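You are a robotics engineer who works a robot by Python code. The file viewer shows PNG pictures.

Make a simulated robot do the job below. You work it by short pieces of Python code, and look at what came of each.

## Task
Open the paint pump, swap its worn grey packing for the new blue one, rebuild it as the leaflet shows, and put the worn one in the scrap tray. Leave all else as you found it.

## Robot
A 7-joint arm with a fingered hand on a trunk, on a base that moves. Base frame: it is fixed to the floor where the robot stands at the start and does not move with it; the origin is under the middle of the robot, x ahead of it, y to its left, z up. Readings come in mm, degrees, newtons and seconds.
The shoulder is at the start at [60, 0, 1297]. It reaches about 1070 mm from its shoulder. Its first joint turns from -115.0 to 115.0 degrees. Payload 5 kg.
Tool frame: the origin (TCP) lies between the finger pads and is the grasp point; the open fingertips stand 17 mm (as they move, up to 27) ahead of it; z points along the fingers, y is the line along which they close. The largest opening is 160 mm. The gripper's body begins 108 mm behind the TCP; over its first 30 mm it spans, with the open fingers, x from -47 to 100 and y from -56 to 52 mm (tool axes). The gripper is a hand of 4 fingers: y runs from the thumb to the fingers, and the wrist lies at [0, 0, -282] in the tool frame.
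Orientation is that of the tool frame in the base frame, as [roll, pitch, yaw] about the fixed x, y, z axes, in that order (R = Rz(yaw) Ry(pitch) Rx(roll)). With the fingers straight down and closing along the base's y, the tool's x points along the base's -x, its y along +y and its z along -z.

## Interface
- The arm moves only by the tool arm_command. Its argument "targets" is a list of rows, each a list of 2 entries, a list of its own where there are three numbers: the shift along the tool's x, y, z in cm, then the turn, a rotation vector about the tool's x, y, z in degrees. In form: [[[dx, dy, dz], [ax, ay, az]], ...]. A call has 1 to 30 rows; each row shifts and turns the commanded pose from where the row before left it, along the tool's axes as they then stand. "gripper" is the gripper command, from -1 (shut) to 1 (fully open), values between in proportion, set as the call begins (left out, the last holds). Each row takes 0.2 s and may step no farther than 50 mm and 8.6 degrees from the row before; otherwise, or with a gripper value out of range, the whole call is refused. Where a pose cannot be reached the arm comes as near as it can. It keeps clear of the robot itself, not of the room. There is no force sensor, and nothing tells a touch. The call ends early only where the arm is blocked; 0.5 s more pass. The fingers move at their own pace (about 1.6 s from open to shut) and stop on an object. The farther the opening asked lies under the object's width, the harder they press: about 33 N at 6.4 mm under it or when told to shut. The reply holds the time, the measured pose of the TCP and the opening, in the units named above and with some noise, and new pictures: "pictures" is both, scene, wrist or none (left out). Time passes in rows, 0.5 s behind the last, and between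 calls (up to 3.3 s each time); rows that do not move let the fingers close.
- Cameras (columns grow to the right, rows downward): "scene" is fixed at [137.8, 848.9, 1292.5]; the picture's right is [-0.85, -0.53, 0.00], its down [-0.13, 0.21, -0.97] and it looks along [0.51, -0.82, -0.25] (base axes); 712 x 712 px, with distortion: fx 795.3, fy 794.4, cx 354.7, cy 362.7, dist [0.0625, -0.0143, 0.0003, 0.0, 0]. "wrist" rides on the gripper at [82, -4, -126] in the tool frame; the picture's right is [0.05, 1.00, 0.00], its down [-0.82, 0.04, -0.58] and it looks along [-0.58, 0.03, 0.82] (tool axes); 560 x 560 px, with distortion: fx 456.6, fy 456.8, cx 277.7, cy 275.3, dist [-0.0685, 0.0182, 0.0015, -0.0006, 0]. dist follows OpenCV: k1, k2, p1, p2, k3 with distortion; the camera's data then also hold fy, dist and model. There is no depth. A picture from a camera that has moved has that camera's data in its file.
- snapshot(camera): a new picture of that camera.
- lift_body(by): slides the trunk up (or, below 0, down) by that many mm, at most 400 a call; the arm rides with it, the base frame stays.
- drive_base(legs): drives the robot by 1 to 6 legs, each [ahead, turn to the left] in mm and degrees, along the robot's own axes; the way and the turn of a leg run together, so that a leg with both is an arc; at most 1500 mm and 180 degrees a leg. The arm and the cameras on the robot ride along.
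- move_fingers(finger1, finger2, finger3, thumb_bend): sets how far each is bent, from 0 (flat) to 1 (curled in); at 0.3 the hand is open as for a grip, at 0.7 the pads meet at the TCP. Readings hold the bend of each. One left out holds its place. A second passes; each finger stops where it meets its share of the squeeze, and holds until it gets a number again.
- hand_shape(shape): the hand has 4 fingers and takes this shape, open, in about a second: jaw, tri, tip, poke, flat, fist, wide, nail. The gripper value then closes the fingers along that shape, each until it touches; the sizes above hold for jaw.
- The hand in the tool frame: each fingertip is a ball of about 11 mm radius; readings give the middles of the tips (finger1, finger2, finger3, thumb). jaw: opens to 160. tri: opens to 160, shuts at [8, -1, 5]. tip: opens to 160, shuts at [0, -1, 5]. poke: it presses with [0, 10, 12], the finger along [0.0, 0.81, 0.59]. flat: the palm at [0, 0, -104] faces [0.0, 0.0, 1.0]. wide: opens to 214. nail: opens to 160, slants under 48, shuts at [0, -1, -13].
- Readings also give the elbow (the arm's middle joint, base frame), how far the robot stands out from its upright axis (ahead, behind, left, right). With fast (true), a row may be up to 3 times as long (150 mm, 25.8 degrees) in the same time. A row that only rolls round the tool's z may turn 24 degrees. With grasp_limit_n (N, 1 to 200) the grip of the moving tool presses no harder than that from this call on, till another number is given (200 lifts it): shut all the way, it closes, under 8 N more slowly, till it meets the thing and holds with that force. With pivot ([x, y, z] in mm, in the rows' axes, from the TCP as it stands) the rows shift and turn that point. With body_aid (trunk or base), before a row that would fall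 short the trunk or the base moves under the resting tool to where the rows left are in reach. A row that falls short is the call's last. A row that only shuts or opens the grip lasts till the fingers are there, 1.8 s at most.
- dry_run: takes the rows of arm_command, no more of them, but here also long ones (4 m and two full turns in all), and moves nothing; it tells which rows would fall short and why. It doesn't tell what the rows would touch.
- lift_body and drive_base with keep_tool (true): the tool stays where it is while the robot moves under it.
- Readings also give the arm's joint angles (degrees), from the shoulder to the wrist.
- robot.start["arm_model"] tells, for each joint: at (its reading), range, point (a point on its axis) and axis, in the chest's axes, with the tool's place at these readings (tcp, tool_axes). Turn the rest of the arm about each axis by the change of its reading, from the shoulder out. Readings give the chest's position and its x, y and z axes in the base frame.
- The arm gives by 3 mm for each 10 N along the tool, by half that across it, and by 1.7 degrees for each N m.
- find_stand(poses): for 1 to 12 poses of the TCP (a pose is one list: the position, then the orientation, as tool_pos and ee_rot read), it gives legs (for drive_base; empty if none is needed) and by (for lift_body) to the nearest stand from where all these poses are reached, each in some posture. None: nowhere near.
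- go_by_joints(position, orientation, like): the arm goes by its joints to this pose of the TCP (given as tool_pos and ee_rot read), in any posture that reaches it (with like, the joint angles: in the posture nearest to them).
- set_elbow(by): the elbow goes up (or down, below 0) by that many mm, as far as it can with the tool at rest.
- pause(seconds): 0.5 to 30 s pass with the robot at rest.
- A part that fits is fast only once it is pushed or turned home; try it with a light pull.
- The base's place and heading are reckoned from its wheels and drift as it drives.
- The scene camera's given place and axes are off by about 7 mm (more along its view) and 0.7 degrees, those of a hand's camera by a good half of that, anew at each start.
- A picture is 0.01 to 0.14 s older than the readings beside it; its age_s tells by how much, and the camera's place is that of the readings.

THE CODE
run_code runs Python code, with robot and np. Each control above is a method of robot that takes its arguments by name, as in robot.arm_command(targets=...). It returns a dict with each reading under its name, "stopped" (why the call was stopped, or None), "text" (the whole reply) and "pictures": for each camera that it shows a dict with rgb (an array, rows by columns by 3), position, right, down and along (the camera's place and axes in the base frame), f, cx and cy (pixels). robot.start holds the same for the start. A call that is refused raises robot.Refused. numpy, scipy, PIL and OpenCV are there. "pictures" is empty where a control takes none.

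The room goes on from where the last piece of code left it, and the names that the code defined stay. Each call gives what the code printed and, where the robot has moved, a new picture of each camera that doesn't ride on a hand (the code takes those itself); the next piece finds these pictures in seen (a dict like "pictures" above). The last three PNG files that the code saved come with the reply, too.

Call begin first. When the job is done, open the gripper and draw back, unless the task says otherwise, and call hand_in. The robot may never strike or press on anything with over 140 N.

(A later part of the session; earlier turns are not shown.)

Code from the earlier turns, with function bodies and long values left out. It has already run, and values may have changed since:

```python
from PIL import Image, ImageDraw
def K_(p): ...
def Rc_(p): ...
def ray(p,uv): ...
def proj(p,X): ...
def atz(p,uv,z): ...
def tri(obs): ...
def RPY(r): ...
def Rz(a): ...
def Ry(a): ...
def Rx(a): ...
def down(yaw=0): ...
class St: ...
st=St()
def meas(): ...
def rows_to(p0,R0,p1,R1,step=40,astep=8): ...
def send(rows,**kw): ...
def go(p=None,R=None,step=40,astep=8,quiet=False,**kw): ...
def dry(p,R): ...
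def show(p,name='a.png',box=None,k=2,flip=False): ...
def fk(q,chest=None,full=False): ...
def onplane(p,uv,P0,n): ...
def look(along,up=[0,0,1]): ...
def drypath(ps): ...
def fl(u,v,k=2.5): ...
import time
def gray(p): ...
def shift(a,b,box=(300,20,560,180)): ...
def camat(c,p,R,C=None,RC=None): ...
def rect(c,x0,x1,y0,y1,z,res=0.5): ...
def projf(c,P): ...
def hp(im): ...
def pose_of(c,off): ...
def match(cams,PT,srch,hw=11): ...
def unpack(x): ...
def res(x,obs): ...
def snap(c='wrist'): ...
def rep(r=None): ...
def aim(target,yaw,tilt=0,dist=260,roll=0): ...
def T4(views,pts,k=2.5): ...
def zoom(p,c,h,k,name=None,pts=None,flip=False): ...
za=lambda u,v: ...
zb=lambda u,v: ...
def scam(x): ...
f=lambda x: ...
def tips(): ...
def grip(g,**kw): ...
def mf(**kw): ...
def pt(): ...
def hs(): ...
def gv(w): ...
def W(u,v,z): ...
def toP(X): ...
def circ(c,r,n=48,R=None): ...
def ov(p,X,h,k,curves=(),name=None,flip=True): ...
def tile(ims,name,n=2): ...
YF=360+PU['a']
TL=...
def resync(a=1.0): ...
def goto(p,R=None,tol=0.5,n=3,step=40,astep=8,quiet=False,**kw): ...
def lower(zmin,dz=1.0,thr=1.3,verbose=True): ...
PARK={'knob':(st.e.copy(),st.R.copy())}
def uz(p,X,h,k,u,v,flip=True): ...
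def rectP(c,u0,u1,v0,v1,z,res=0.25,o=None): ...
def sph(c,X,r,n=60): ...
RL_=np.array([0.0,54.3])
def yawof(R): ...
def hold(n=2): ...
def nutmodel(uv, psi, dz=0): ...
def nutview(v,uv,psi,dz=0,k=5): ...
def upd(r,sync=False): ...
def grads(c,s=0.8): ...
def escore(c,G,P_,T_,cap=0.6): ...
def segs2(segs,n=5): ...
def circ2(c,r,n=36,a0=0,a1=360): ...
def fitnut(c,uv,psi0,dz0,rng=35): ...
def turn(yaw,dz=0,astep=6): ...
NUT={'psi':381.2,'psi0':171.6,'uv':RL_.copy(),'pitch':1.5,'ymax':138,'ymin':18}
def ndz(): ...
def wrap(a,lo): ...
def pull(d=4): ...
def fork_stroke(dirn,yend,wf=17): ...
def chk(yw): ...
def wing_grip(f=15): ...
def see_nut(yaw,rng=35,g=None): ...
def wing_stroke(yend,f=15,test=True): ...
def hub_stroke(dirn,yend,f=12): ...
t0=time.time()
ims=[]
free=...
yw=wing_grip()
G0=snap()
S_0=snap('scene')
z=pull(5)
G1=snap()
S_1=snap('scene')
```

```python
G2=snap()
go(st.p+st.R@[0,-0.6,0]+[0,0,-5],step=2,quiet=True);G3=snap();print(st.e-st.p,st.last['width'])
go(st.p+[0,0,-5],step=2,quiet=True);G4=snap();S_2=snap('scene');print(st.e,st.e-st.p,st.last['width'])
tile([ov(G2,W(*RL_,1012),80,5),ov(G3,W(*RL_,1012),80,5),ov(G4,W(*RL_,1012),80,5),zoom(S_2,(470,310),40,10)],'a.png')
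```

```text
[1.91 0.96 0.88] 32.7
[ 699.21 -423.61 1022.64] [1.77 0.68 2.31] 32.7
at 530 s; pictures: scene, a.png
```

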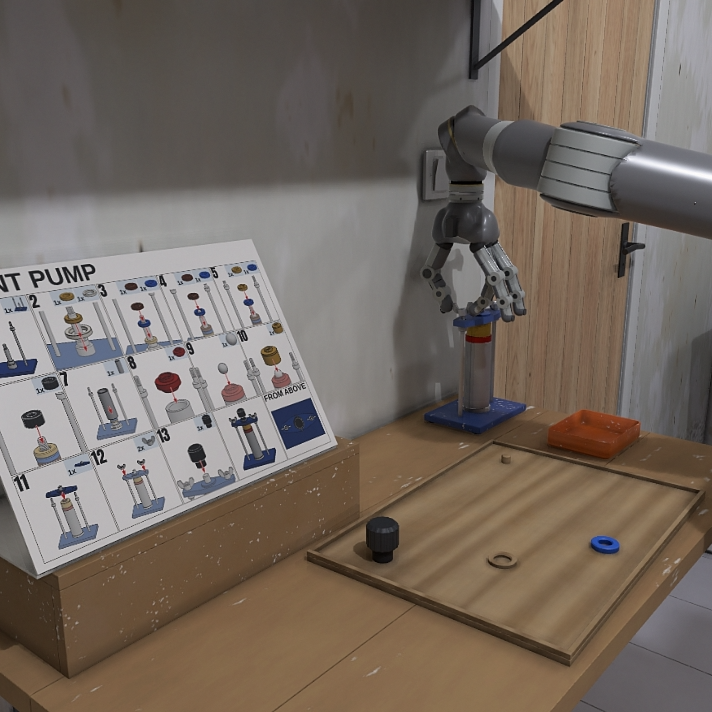

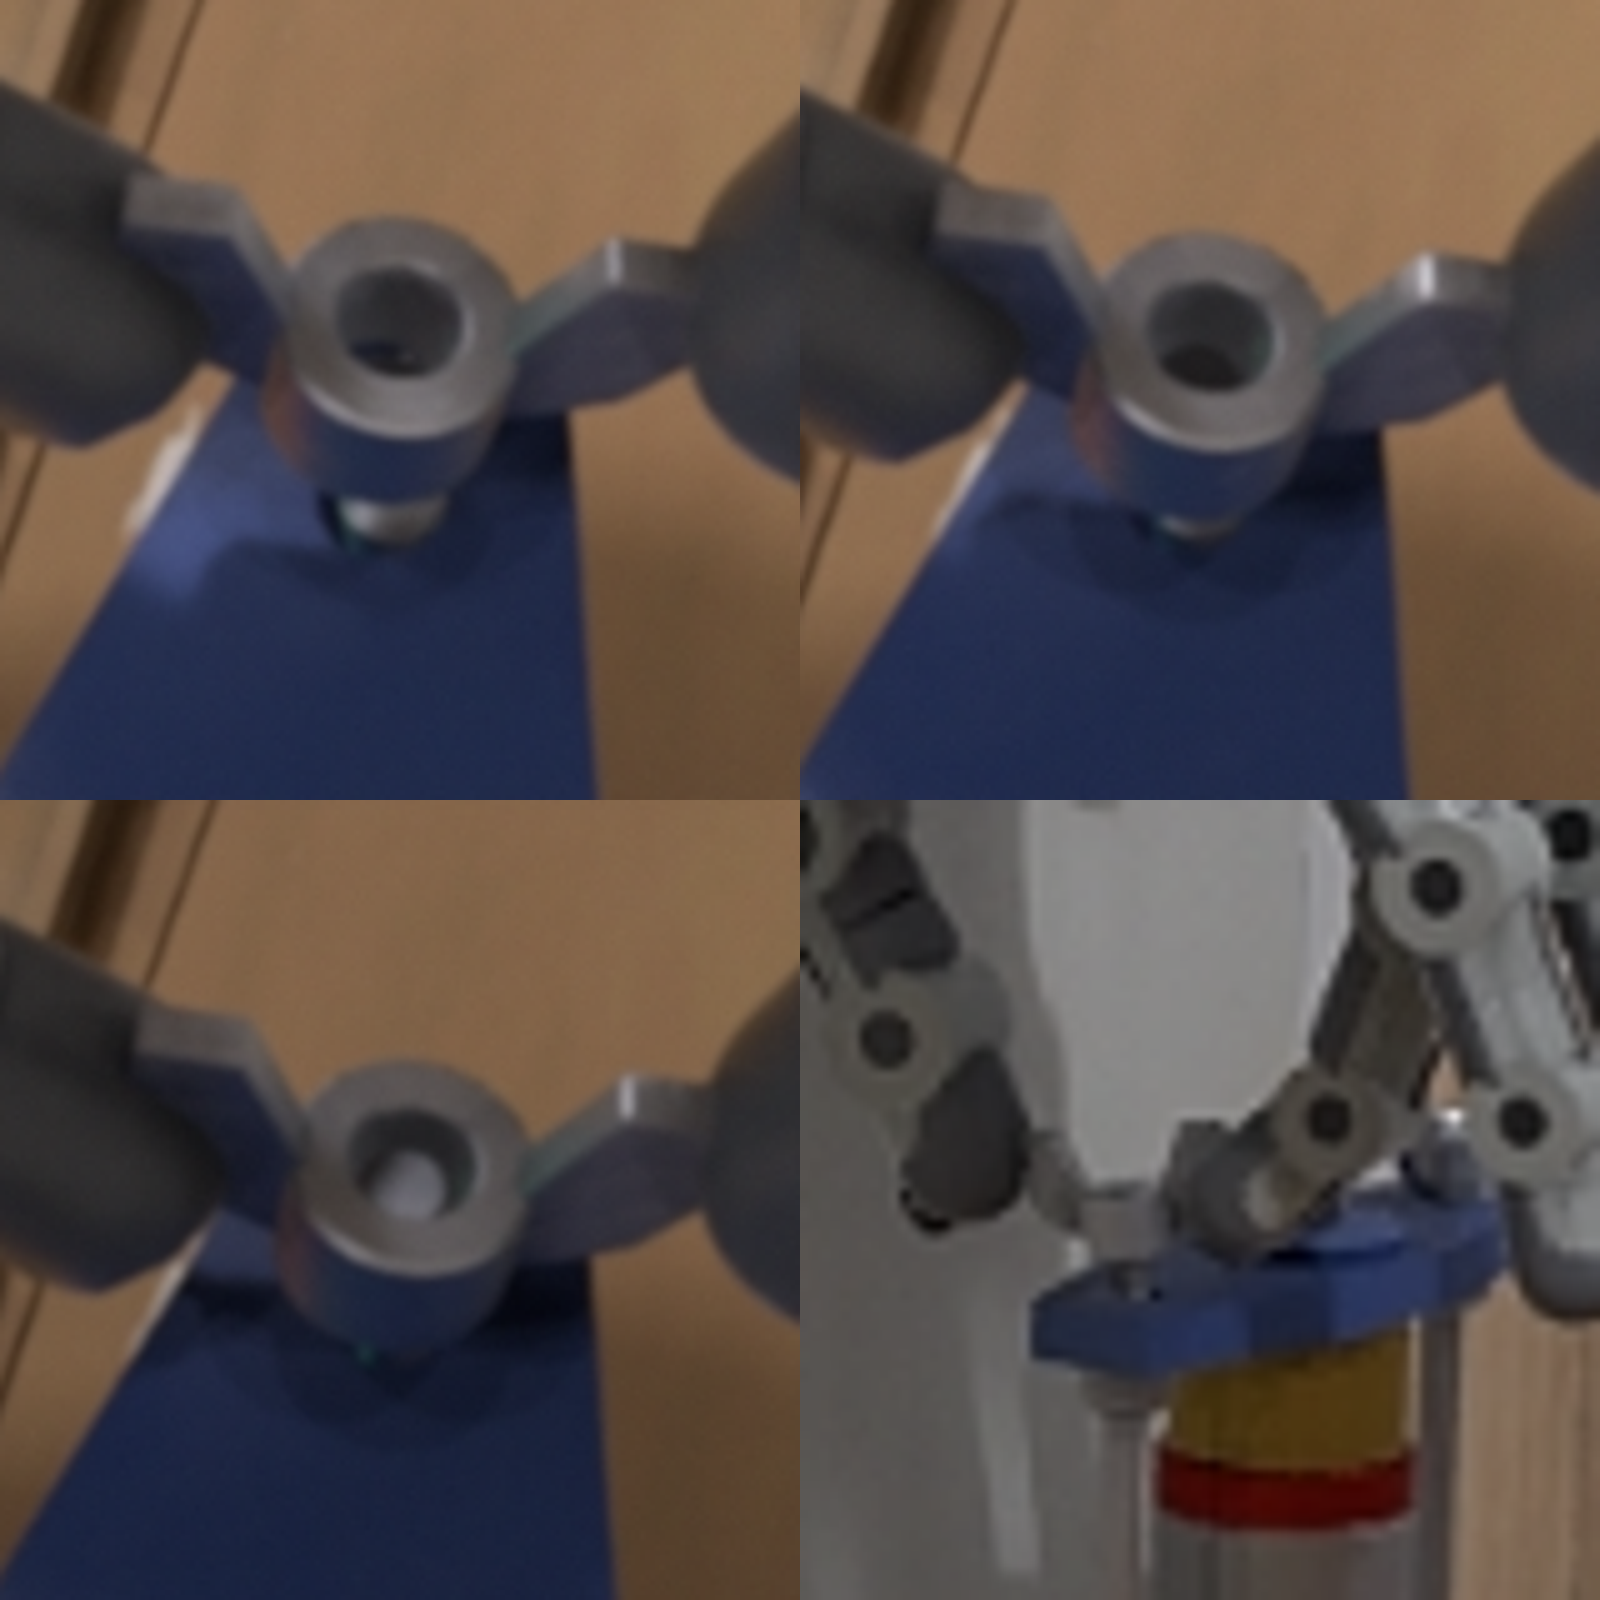

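```python
go(st.p+[0,0,-2],step=1,quiet=True)
grip(gv(50));go(st.p+[0,0,32],step=14,quiet=True)
G5=snap();S_3=snap('scene')
NUT['pitch']=5.0*360/(NUT['psi']-NUT['psi0'])
resync(0.7)
x_=see_nut(20)
tile([ov(G5,W(*RL_,1012),80,5),nutview(NUT['V'],RL_+x_[:2],x_[2],5.0),zoom(S_3,(470,310),40,10)],'a.png',3)
```

```text
see: d [0.23 0.05] psi 1710.4 exp 1710.0 score 1.32
at 535 s; pictures: scene
```

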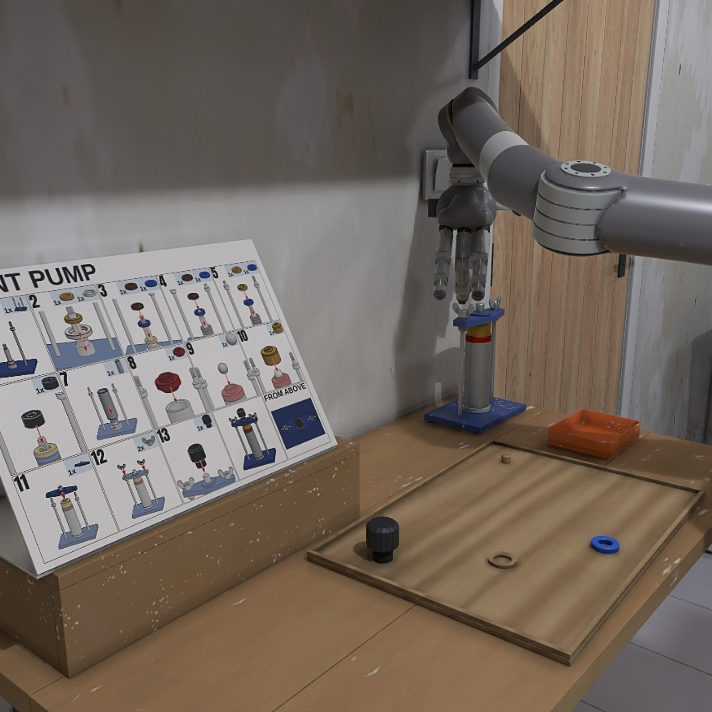

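```python
def tile(ims,name,n=2):
    ims=[np.array(i) for i in ims]
    while len(ims)%n: ims.append(ims[0]*0)
    im=Image.fromarray(np.vstack([np.hstack(ims[j:j+n]) for j in range(0,len(ims),n)]))
    s=min(1,1900/max(im.size))
    if s<1: im=im.resize((int(im.width*s),int(im.height*s)),Image.LANCZOS)
    im.save(name)
yw=wrap(NUT['psi']-90,-12);print(yw)
Rg=down(yw);hub=W(*(RL_+0.5*x_[:2]),0);pg=hub-16.5*Rg[:,0]
go(pg+[0,0,1052],Rg,gripper=gv(18),quiet=True)
goto(pg+[0,0,1024.3],step=10);G6=snap()
grip(-1,grasp_limit_n=12);hold(2);pt();G7=snap()
go(st.p+[0,0,5],step=2,quiet=True);G8=snap();print(st.e-st.p)
tile([ov(v,W(*RL_,1012),80,5) for v in(G5,G6,G7,G8)],'a.png')
```

```text
0.36809409843908725
trunk z 1175.9 -> 1169.9
goto [ 713.21 -424.24 1024.3 ] e [-0.16  0.25 -0.37] rot [-0.12 -0.18  0.24] q [-25.0, 91.1, -112.0, 68.6, 44.3, 141.7, 165.9] w 19.5
2.0 tip [0.26, 0.71, 0.23, 0.69] [[29.3, 96.3, 4.0], [-0.2, 9.2, 6.3], [-30.8, 99.0, 2.5], [-0.2, -12.2, 3.2]]
[-0.75  0.39  0.94]
at 542 s; pictures: scene, a.png
```

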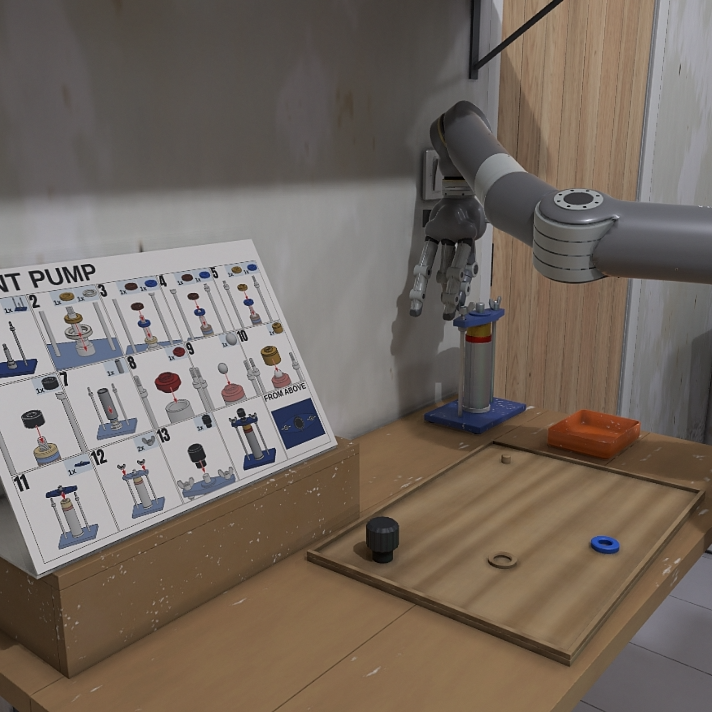

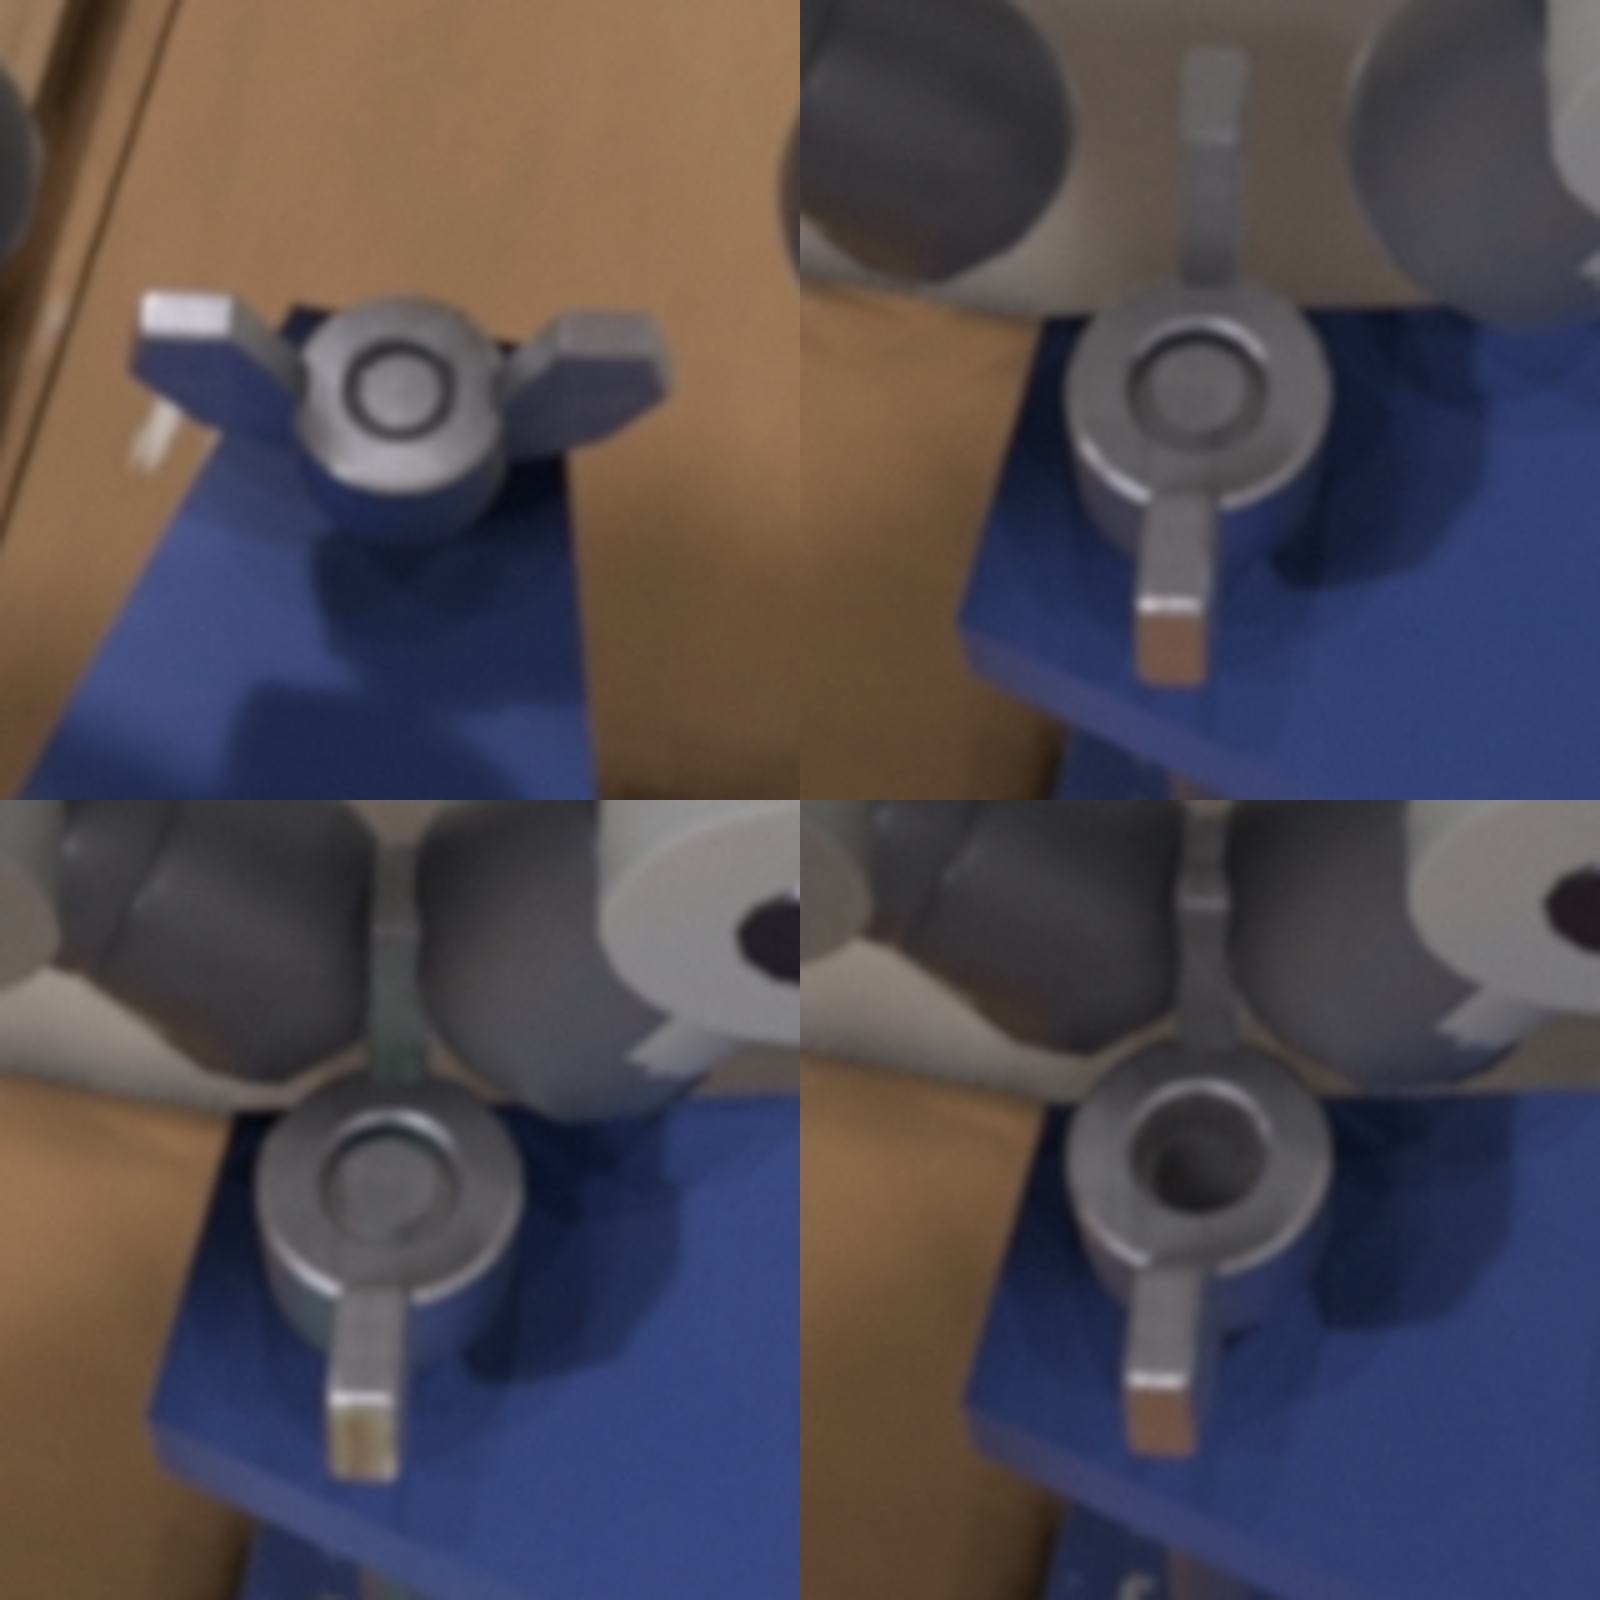

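```python
go(st.p+[0,0,10],step=3,quiet=True);go(st.p+[0,0,25],step=10,quiet=True);G9=snap()
go(W(-60,70,1070),down(80),quiet=True)
r=upd(robot.set_elbow(by=120));rep()
path=[(W(-200,130,1050),down(160)),(W(-260,330,980),down(260)),(W(-275,545,880),down(YF))]
if drypath(path):
    for p,R in path: go(p,R)
    G10=snap();S_=snap('scene')
    tile([ov(G9,G9['est'][0]+G9['est'][1]@[16,0,12],80,4),ov(G10,TL(16,0,12),80,4),ov(S_,TL(10,0,10),40,8,flip=False)],'a.png',3)
```

```text
trunk z 1170.0 -> 1176.8
t 547.8 est [ 639.09 -399.75 1070.86] err [-0.44  0.32  0.86] [-0.1  -0.22 -0.01] w 1.2 q [-33.6, 47.0, -65.1, 86.3, 17.5, 88.7, 121.2] elbz 1425.4 
every row is in reach

t 550.3 est [ 508.86 -319.18 1050.84] err [-0.94  1.07  0.84] [-0.07 -0.15 -0.19] w 1.2 q [-45.9, 19.6, -54.1, 115.9, 2.6, 63.0, 68.2] elbz 1534.1 
t 553.4 est [ 477.61 -113.81  978.97] err [-2.05 -0.17 -1.03] [-0.09 -0.15 -0.22] w 1.2 q [-46.7, 19.5, -23.7, 121.1, -1.1, 48.2, 6.6] elbz 1531.4 
t 556.4 est [496.   100.98 880.38] err [-0.22 -0.27  0.38] [ 0.04 -0.09 -0.27] w 1.2 q [-44.1, 41.6, 2.3, 98.8, -14.3, 46.0, -52.3] elbz 1440.9
at 556 s; pictures: scene, a.png
```

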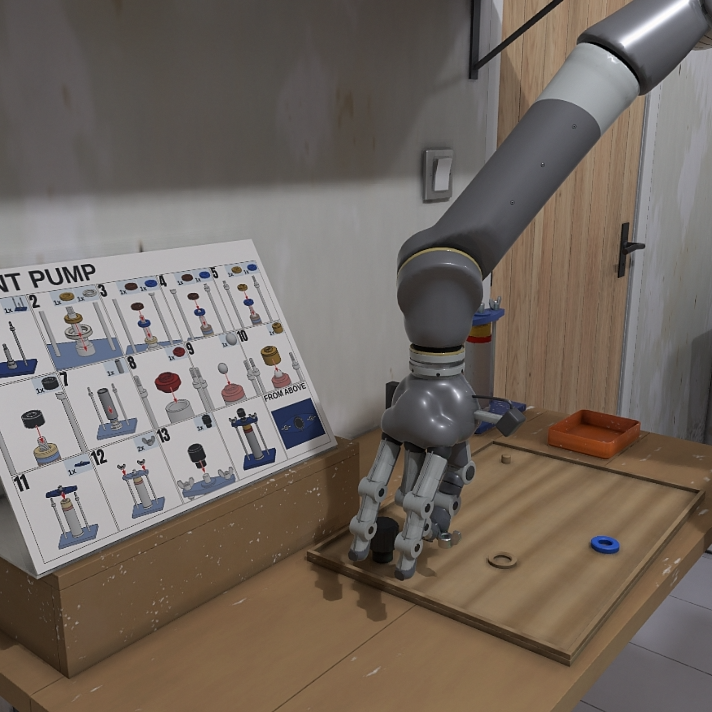

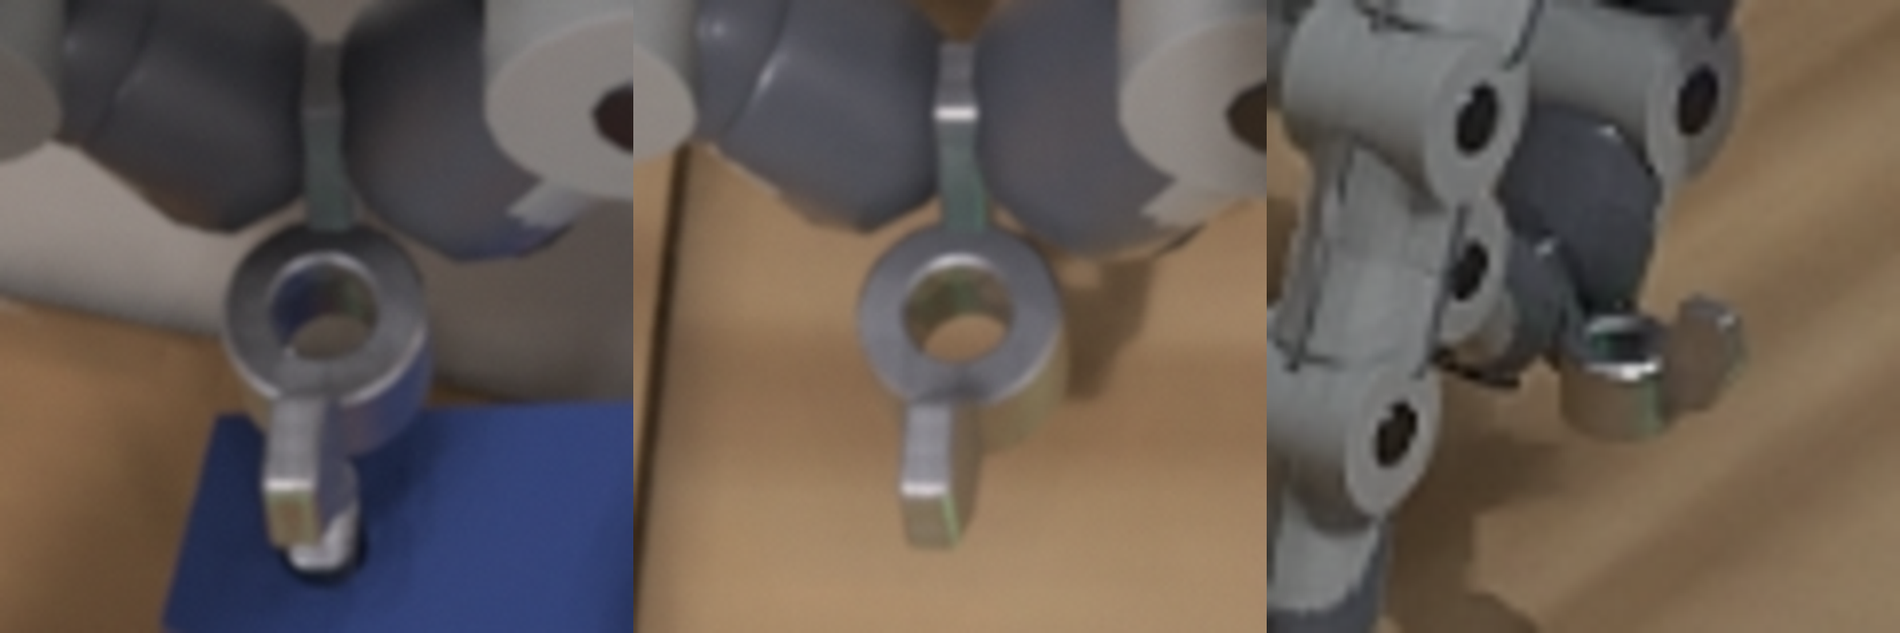

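```python
Rn=down(YF)@Rx(-7.5)
resync(.7)
goto(W(-275,545,836),Rn,step=15)
G11=snap();S_=snap('scene')
tile([ov(G11,TL(16,0,12),80,5),ov(S_,TL(10,0,10),40,10,flip=False)],'a.png',2)
lower(826,thr=1.8)
G12=snap();S_=snap('scene')
tile([ov(G12,TL(16,0,12),80,5),ov(S_,TL(10,0,10),40,10,flip=False)],'b.png',2)
```

```text
goto [496.23 101.25 836.  ] e [-0.46  0.23  0.33] rot [ 0.01 -0.34 -0.18] q [-37.6, 44.3, 7.3, 103.8, -7.7, 30.8, -53.4] w 1.2
[(835.0, 834.6, -0.9, -0.1), (834.0, 833.5, 0.1, 0.6), (833.0, 832.7, -0.3, 0.5), (832.0, 831.4, -0.3, 0.3), (831.0, 830.7, -0.6, 0.2), (830.0, 829.1, -0.7, 0.3), (829.0, 829.2, 0.1, 1.0), (828.0, 828.5, 0.2, 0.9), (827.0, 828.0, 0.9, 0.3), (826.0, 827.7, -0.3, 0.5)] w 1.3
at 563 s; pictures: scene, a.png, b.png
```

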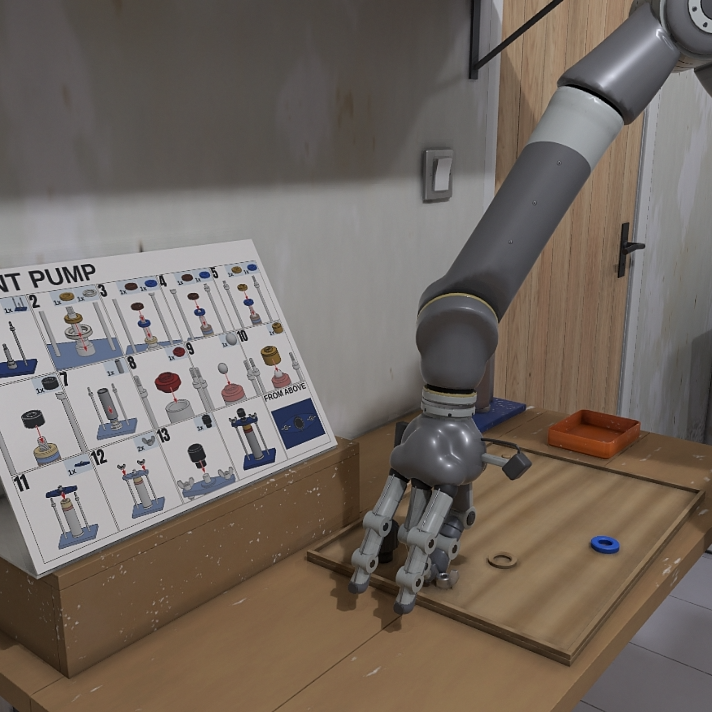

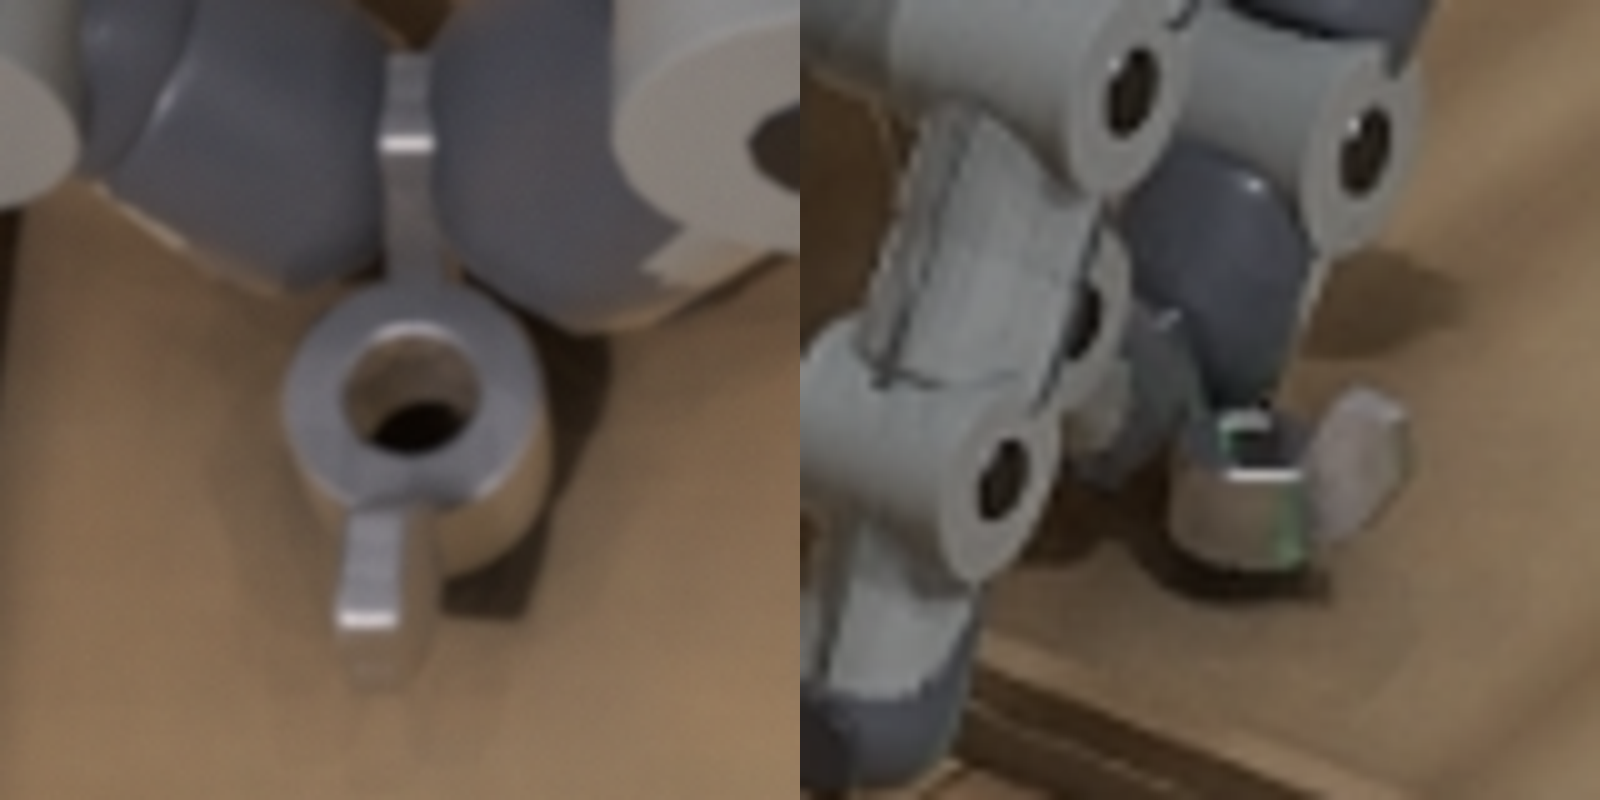

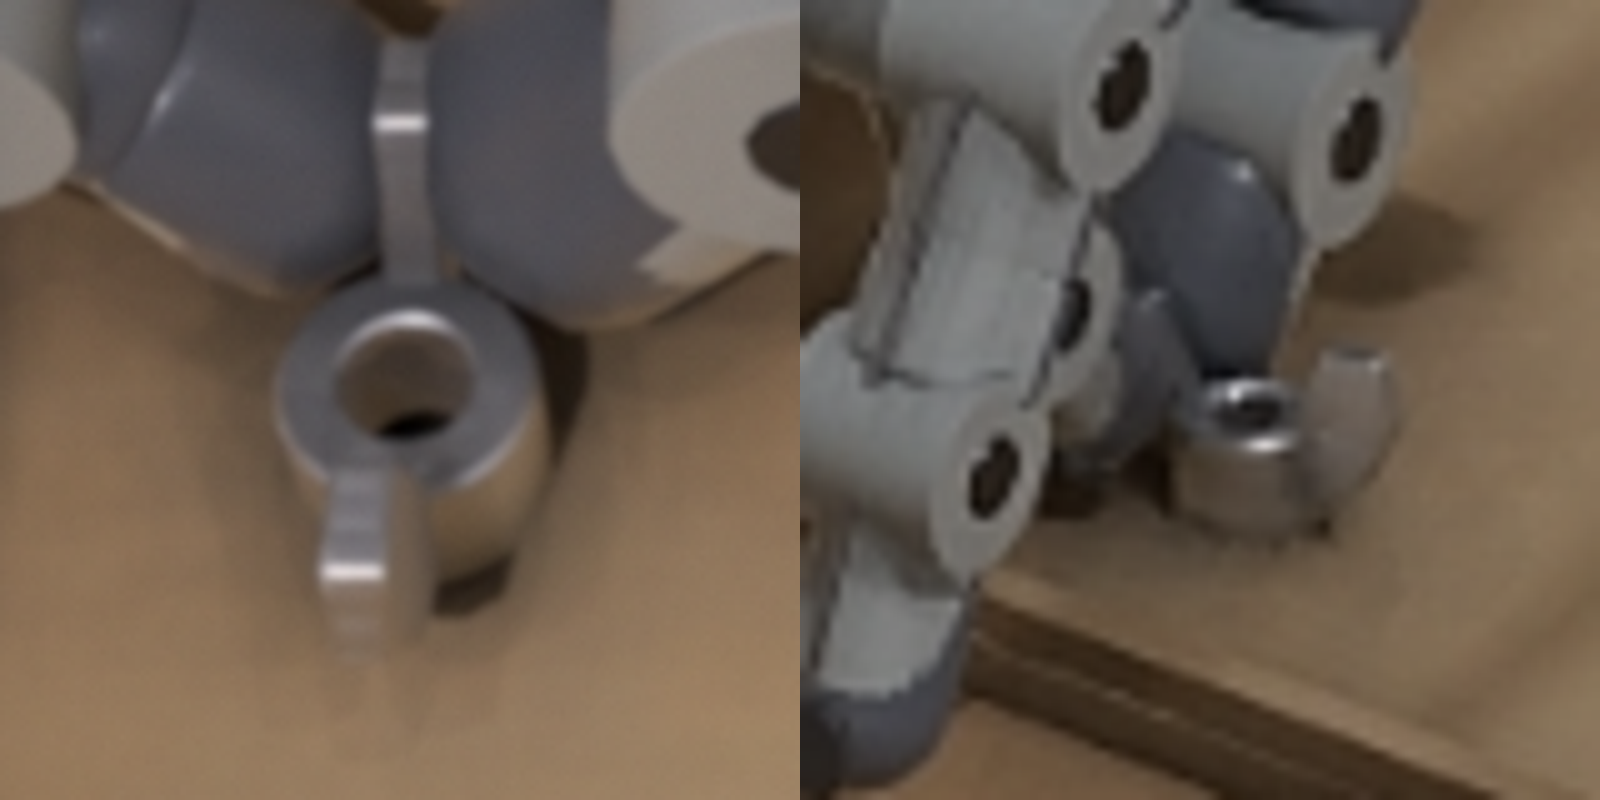

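```python
go(st.p+[0,0,1.3],quiet=True);grip(gv(18))
PARK['nutL']=(st.e.copy(),st.R.copy())
go(st.p+[0,0,40],step=10,quiet=True);G13=snap();grip(gv(50),grasp_limit_n=200)
ov(G13,PARK['nutL'][0],100,4,name='a.png')
path=[(W(-260,400,980),down(270)),(W(-230,200,1060),down(180)),(W(-160,0,1060),down(98)),(W(0,-55,1050),down(98))]
if drypath(path):
    for p,R in path[:-1]: go(p,R,quiet=True)
    resync(.7);NR=[];RR_=np.array([0,-55.7])
    for yw in (98,35,138):
        goto(W(*RR_,1046),down(yw),n=1);NR.append(snap());print(fitnut(NR[-1],RR_,171.6,0))
    tile([nutview(v,RR_,171.6) for v in NR],'b.png',3)
```

```text
every row is in reach

goto [ 680.52 -533.18 1046.  ] e [-0.56  0.81  0.16] rot [-0.14 -0.32 -0.03] q [-9.6, 54.0, -52.5, 66.6, 13.9, 92.0, 99.4] w 49.8
(array([  0.16,   0.56, 172.15]), np.float64(1.6744893145910176))
goto [ 680.52 -533.18 1046.  ] e [-0.39 -0.31 -0.47] rot [-0.05 -0.06 -0.15] q [-14.1, 61.3, -67.4, 66.0, 23.6, 100.4, 153.7] w 49.8
(array([ -0.03,   0.85, 171.98]), np.float64(1.669176858233361))
goto [ 680.52 -533.18 1046.  ] e [-0.15 -0.02 -0.29] rot [-0.2  -0.06 -0.06] q [-5.3, 50.8, -42.7, 66.0, 6.8, 88.8, 64.8] w 49.8
(array([  0.86,  -0.22, 172.15]), np.float64(1.6780564747412363))
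at 584 s; pictures: scene, a.png, b.png
```

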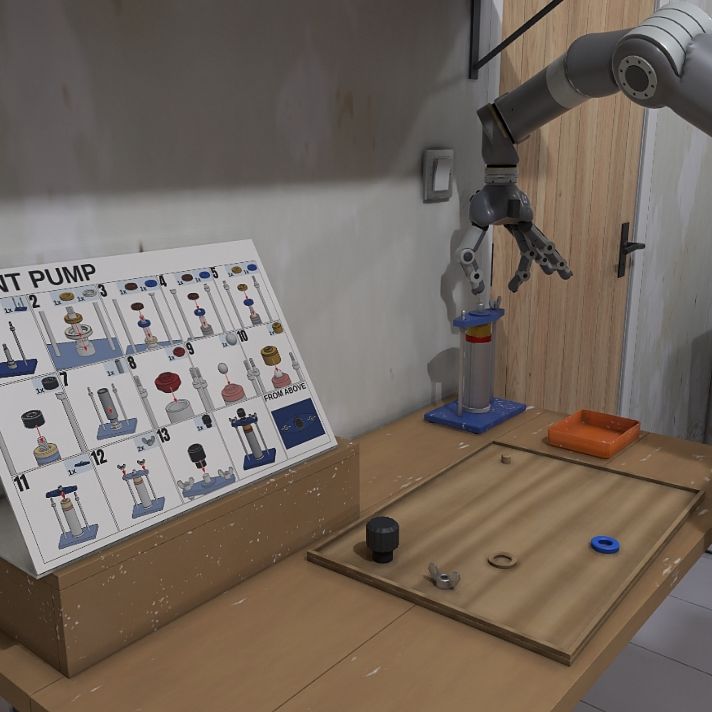

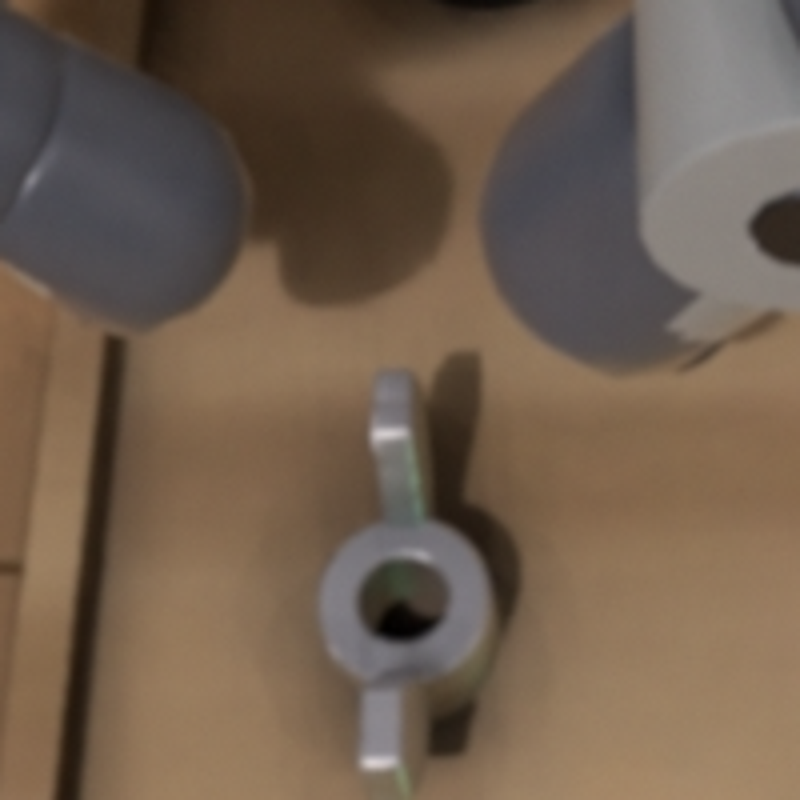

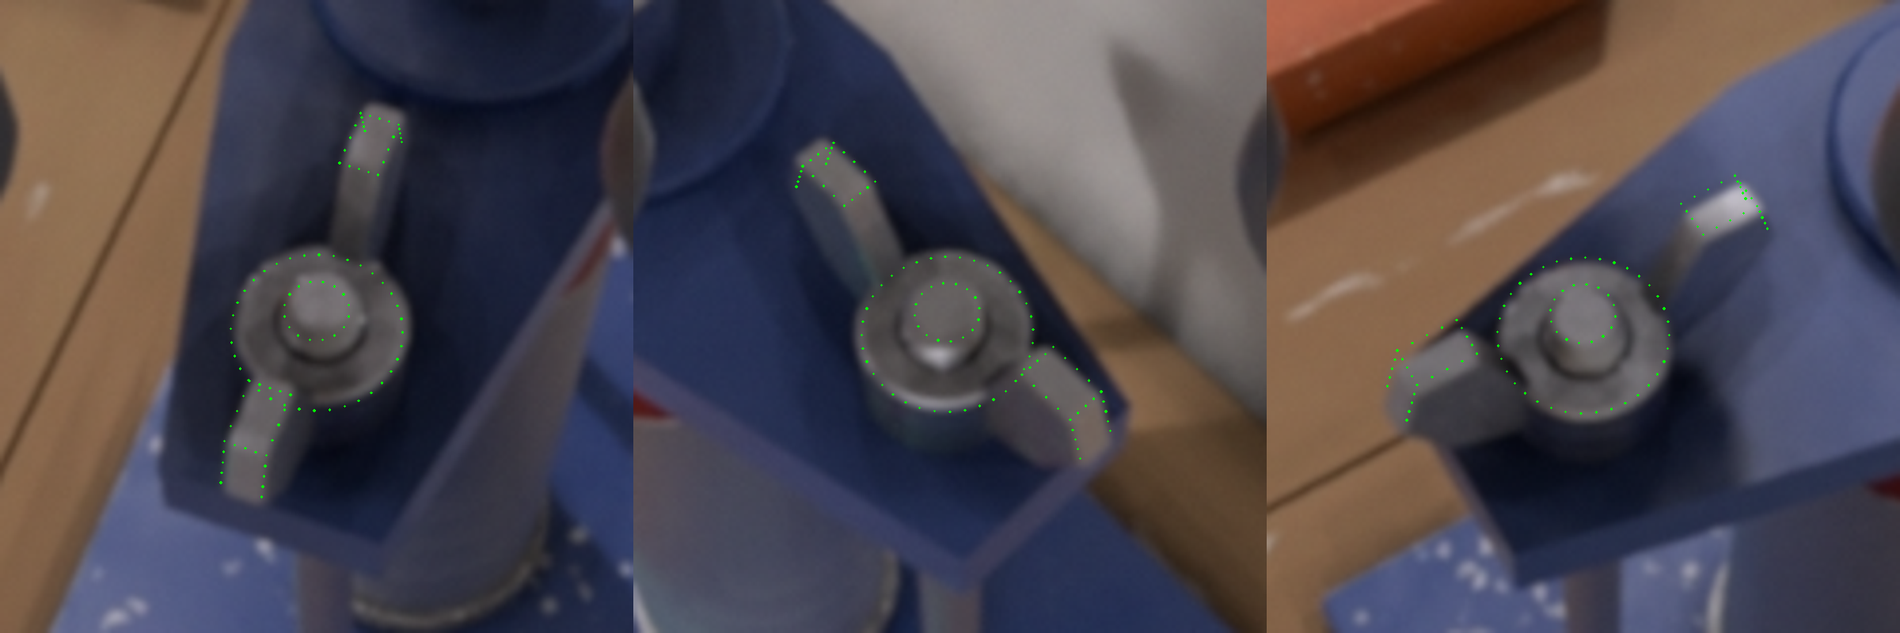

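```python
RR_=np.array([0.3,-55.3]);RL_=np.array([0.1,54.5])
NUT={'psi':172.0,'psi0':172.0,'uv':RR_.copy(),'pitch':1.25,'ymin':17}
def hub_stroke(dirn,yend,f=12,phi=72):
    yw=chk(wrap(NUT['psi']-dirn*phi,-12));d=yend-yw;z=max(1017.5,1012+ndz())
    go(W(*NUT['uv'],1046+ndz()),down(yw),quiet=True,gripper=gv(27))
    goto(W(*NUT['uv'],z),down(yw),step=14,quiet=True,n=2,tol=.7)
    if ndz()<2.8: grip(gv(9),grasp_limit_n=20)
    else: grip(-1,grasp_limit_n=f)
    turn(yend,NUT['pitch']*d/360,astep=6);NUT['psi']+=d-dirn*(phi-64)
    print(' hub',round(yw),'->',yend,'w',st.last['width'],'err',st.e-st.p);NUT['H']=snap()
    grip(gv(27));go([st.p[0],st.p[1],1046+ndz()],step=17,quiet=True)
def wing_grip(f=15):
    x_=see_nut(chk(wrap(NUT['psi'],-12)),g=gv(50));yw=chk(wrap(NUT['psi'],-12))
    if yw<NUT['ymin']: raise RuntimeError('yaw low %s'%yw)
    goto(W(*(NUT['uv']+0.3*x_[:2]),1021+ndz()),down(yw),step=13,quiet=True,n=2,tol=.7)
    grip(-1,grasp_limit_n=f);hold(2)
    if not 34<st.last['width']<42: raise RuntimeError('wing grip %s'%st.last['width'])
    return yw
t0=time.time();ims=[]
hub_stroke(1,143);ims.append(ov(NUT['H'],W(*RR_,1012),80,3))
for i in range(2):
    wing_stroke(138,f=12,test=False);ims.append(ov(NUT['G'],W(*RR_,1012),80,3))
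    hub_stroke(1,143);ims.append(ov(NUT['H'],W(*RR_,1012),80,3))
print(NUT['psi']-NUT['psi0'],time.time()-t0,st.last['joint angles']);tile(ims,'a.png',3)
```

```text
hub 100 -> 143 w 11.0 err [ 0.57 -0.76  4.94]
 see: d [0.14 0.55] psi 207.1 exp 207.0 score 1.47
 wing 27 -> 138 w 35.9 err [-0.42 -0.23  0.33] turned 146
 hub 66 -> 143 w 9.8 err [ 0.39 -0.56  6.64]
 see: d [0.59 0.04] psi 389.1 exp 387.0 score 1.46
 wing 29 -> 138 w 36.1 err [-0.79  0.07  0.54] turned 326
 hub 66 -> 143 w 9.9 err [ 1.15 -0.93  6.08]
395.0 163.49786019325256 [-5.3, 50.2, -42.4, 66.7, 6.8, 88.2, 59.7]
at 636 s; pictures: scene, a.png
```

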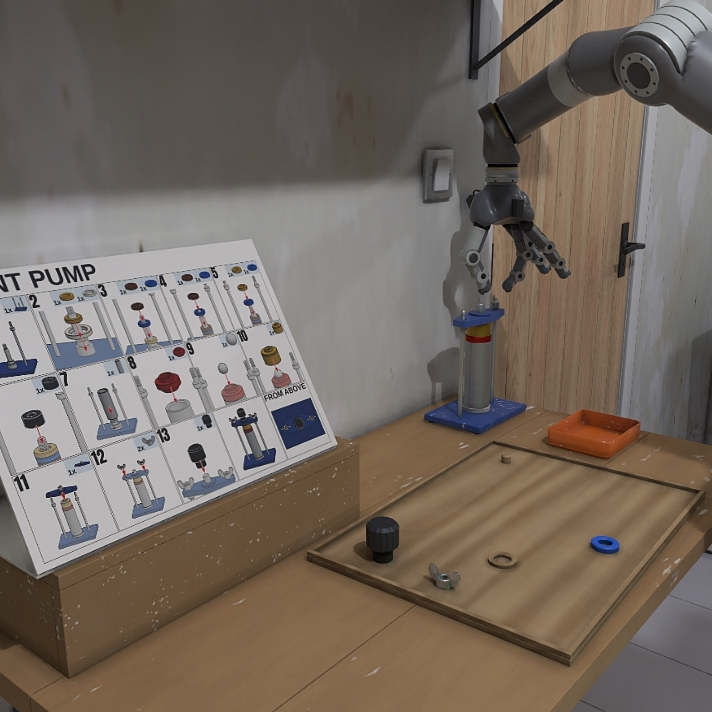

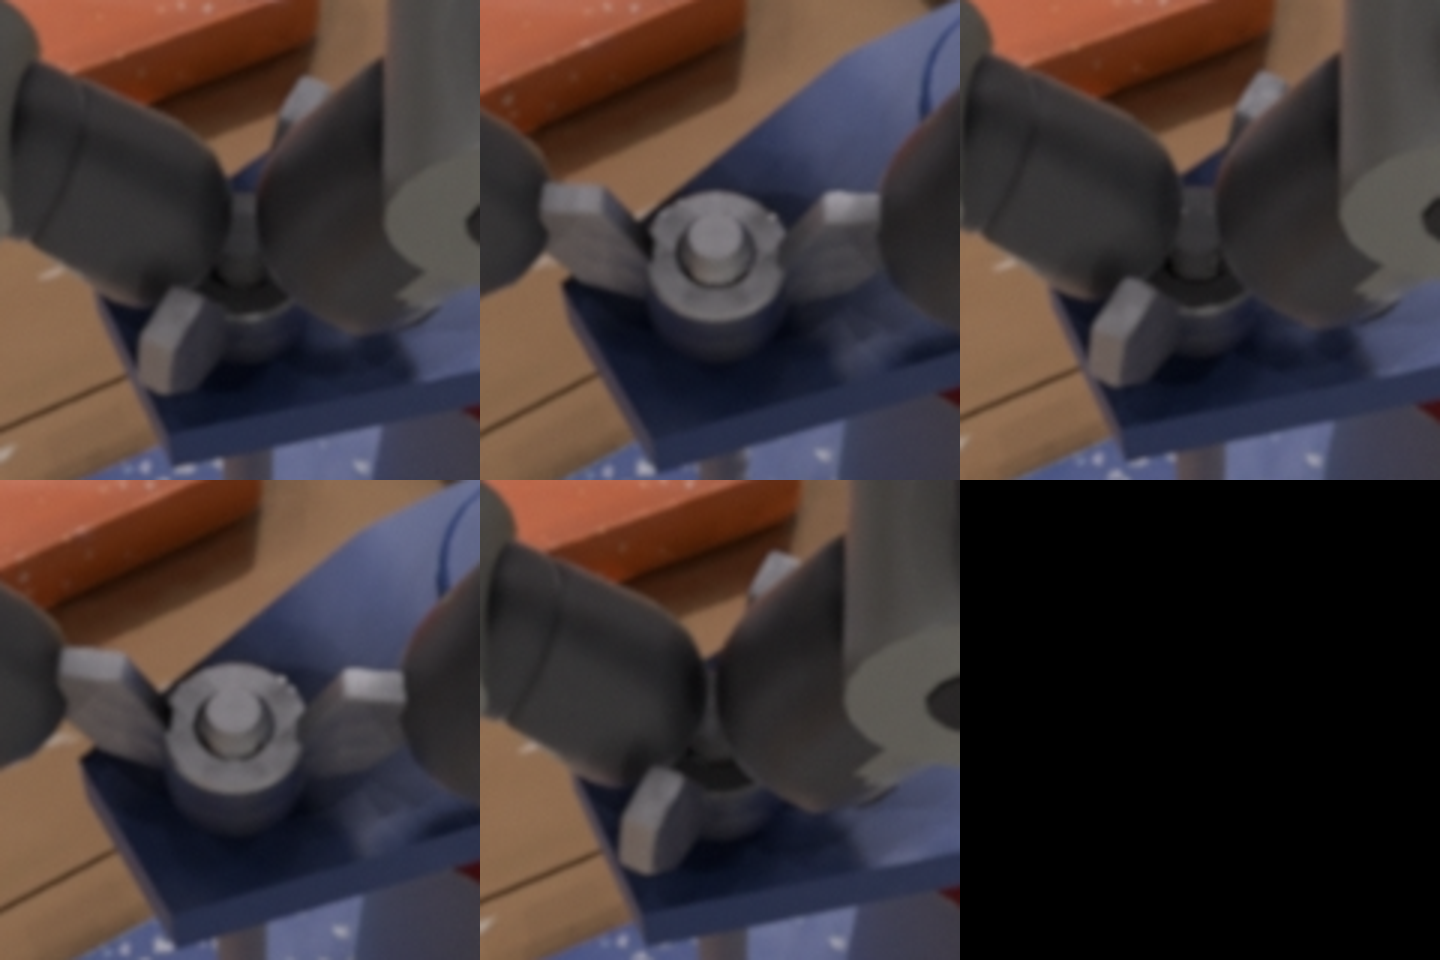

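```python
t0=time.time();ims=[]
for i in range(3):
    wing_stroke(138,f=12,test=False);ims.append(ov(NUT['G'],W(*RR_,1012),80,3))
    hub_stroke(1,141);ims.append(ov(NUT['H'],W(*RR_,1012),80,3))
print(NUT['psi']-NUT['psi0'],time.time()-t0,st.last['joint angles']);tile(ims,'a.png',3)
```

```text
trunk z 1177.2 -> 1175.0
 see: d [-0.08 -0.22] psi 571.4 exp 567.0 score 1.45
trunk z 1175.0 -> 1176.9
 wing 31 -> 138 w 37.5 err [0.06 0.19 0.6 ] turned 506
 hub 66 -> 141 w 13.5 err [-0.24 -1.18 -0.02]
trunk z 1176.6 -> 1175.2
 see: d [ 0.57 -0.32] psi 750.3 exp 745.0 score 1.4
trunk z 1175.2 -> 1177.5
 wing 30 -> 138 w 35.8 err [0.66 0.65 1.73] turned 686
trunk z 1178.2 -> 1175.3
 hub 66 -> 141 w 13.1 err [ 0.29 -0.42 -1.23]
 see: d [ 0.19 -0.52] psi 930.1 exp 925.0 score 1.42
 wing 30 -> 138 w 35.8 err [-0.02 -0.25  0.51] turned 866
 hub 66 -> 141 w 10.6 err [ 0.12  0.91 -0.74]
933.0 223.16270852088928 [-6.0, 50.6, -43.8, 66.4, 7.4, 89.0, 61.0]
at 706 s; pictures: scene, a.png
```

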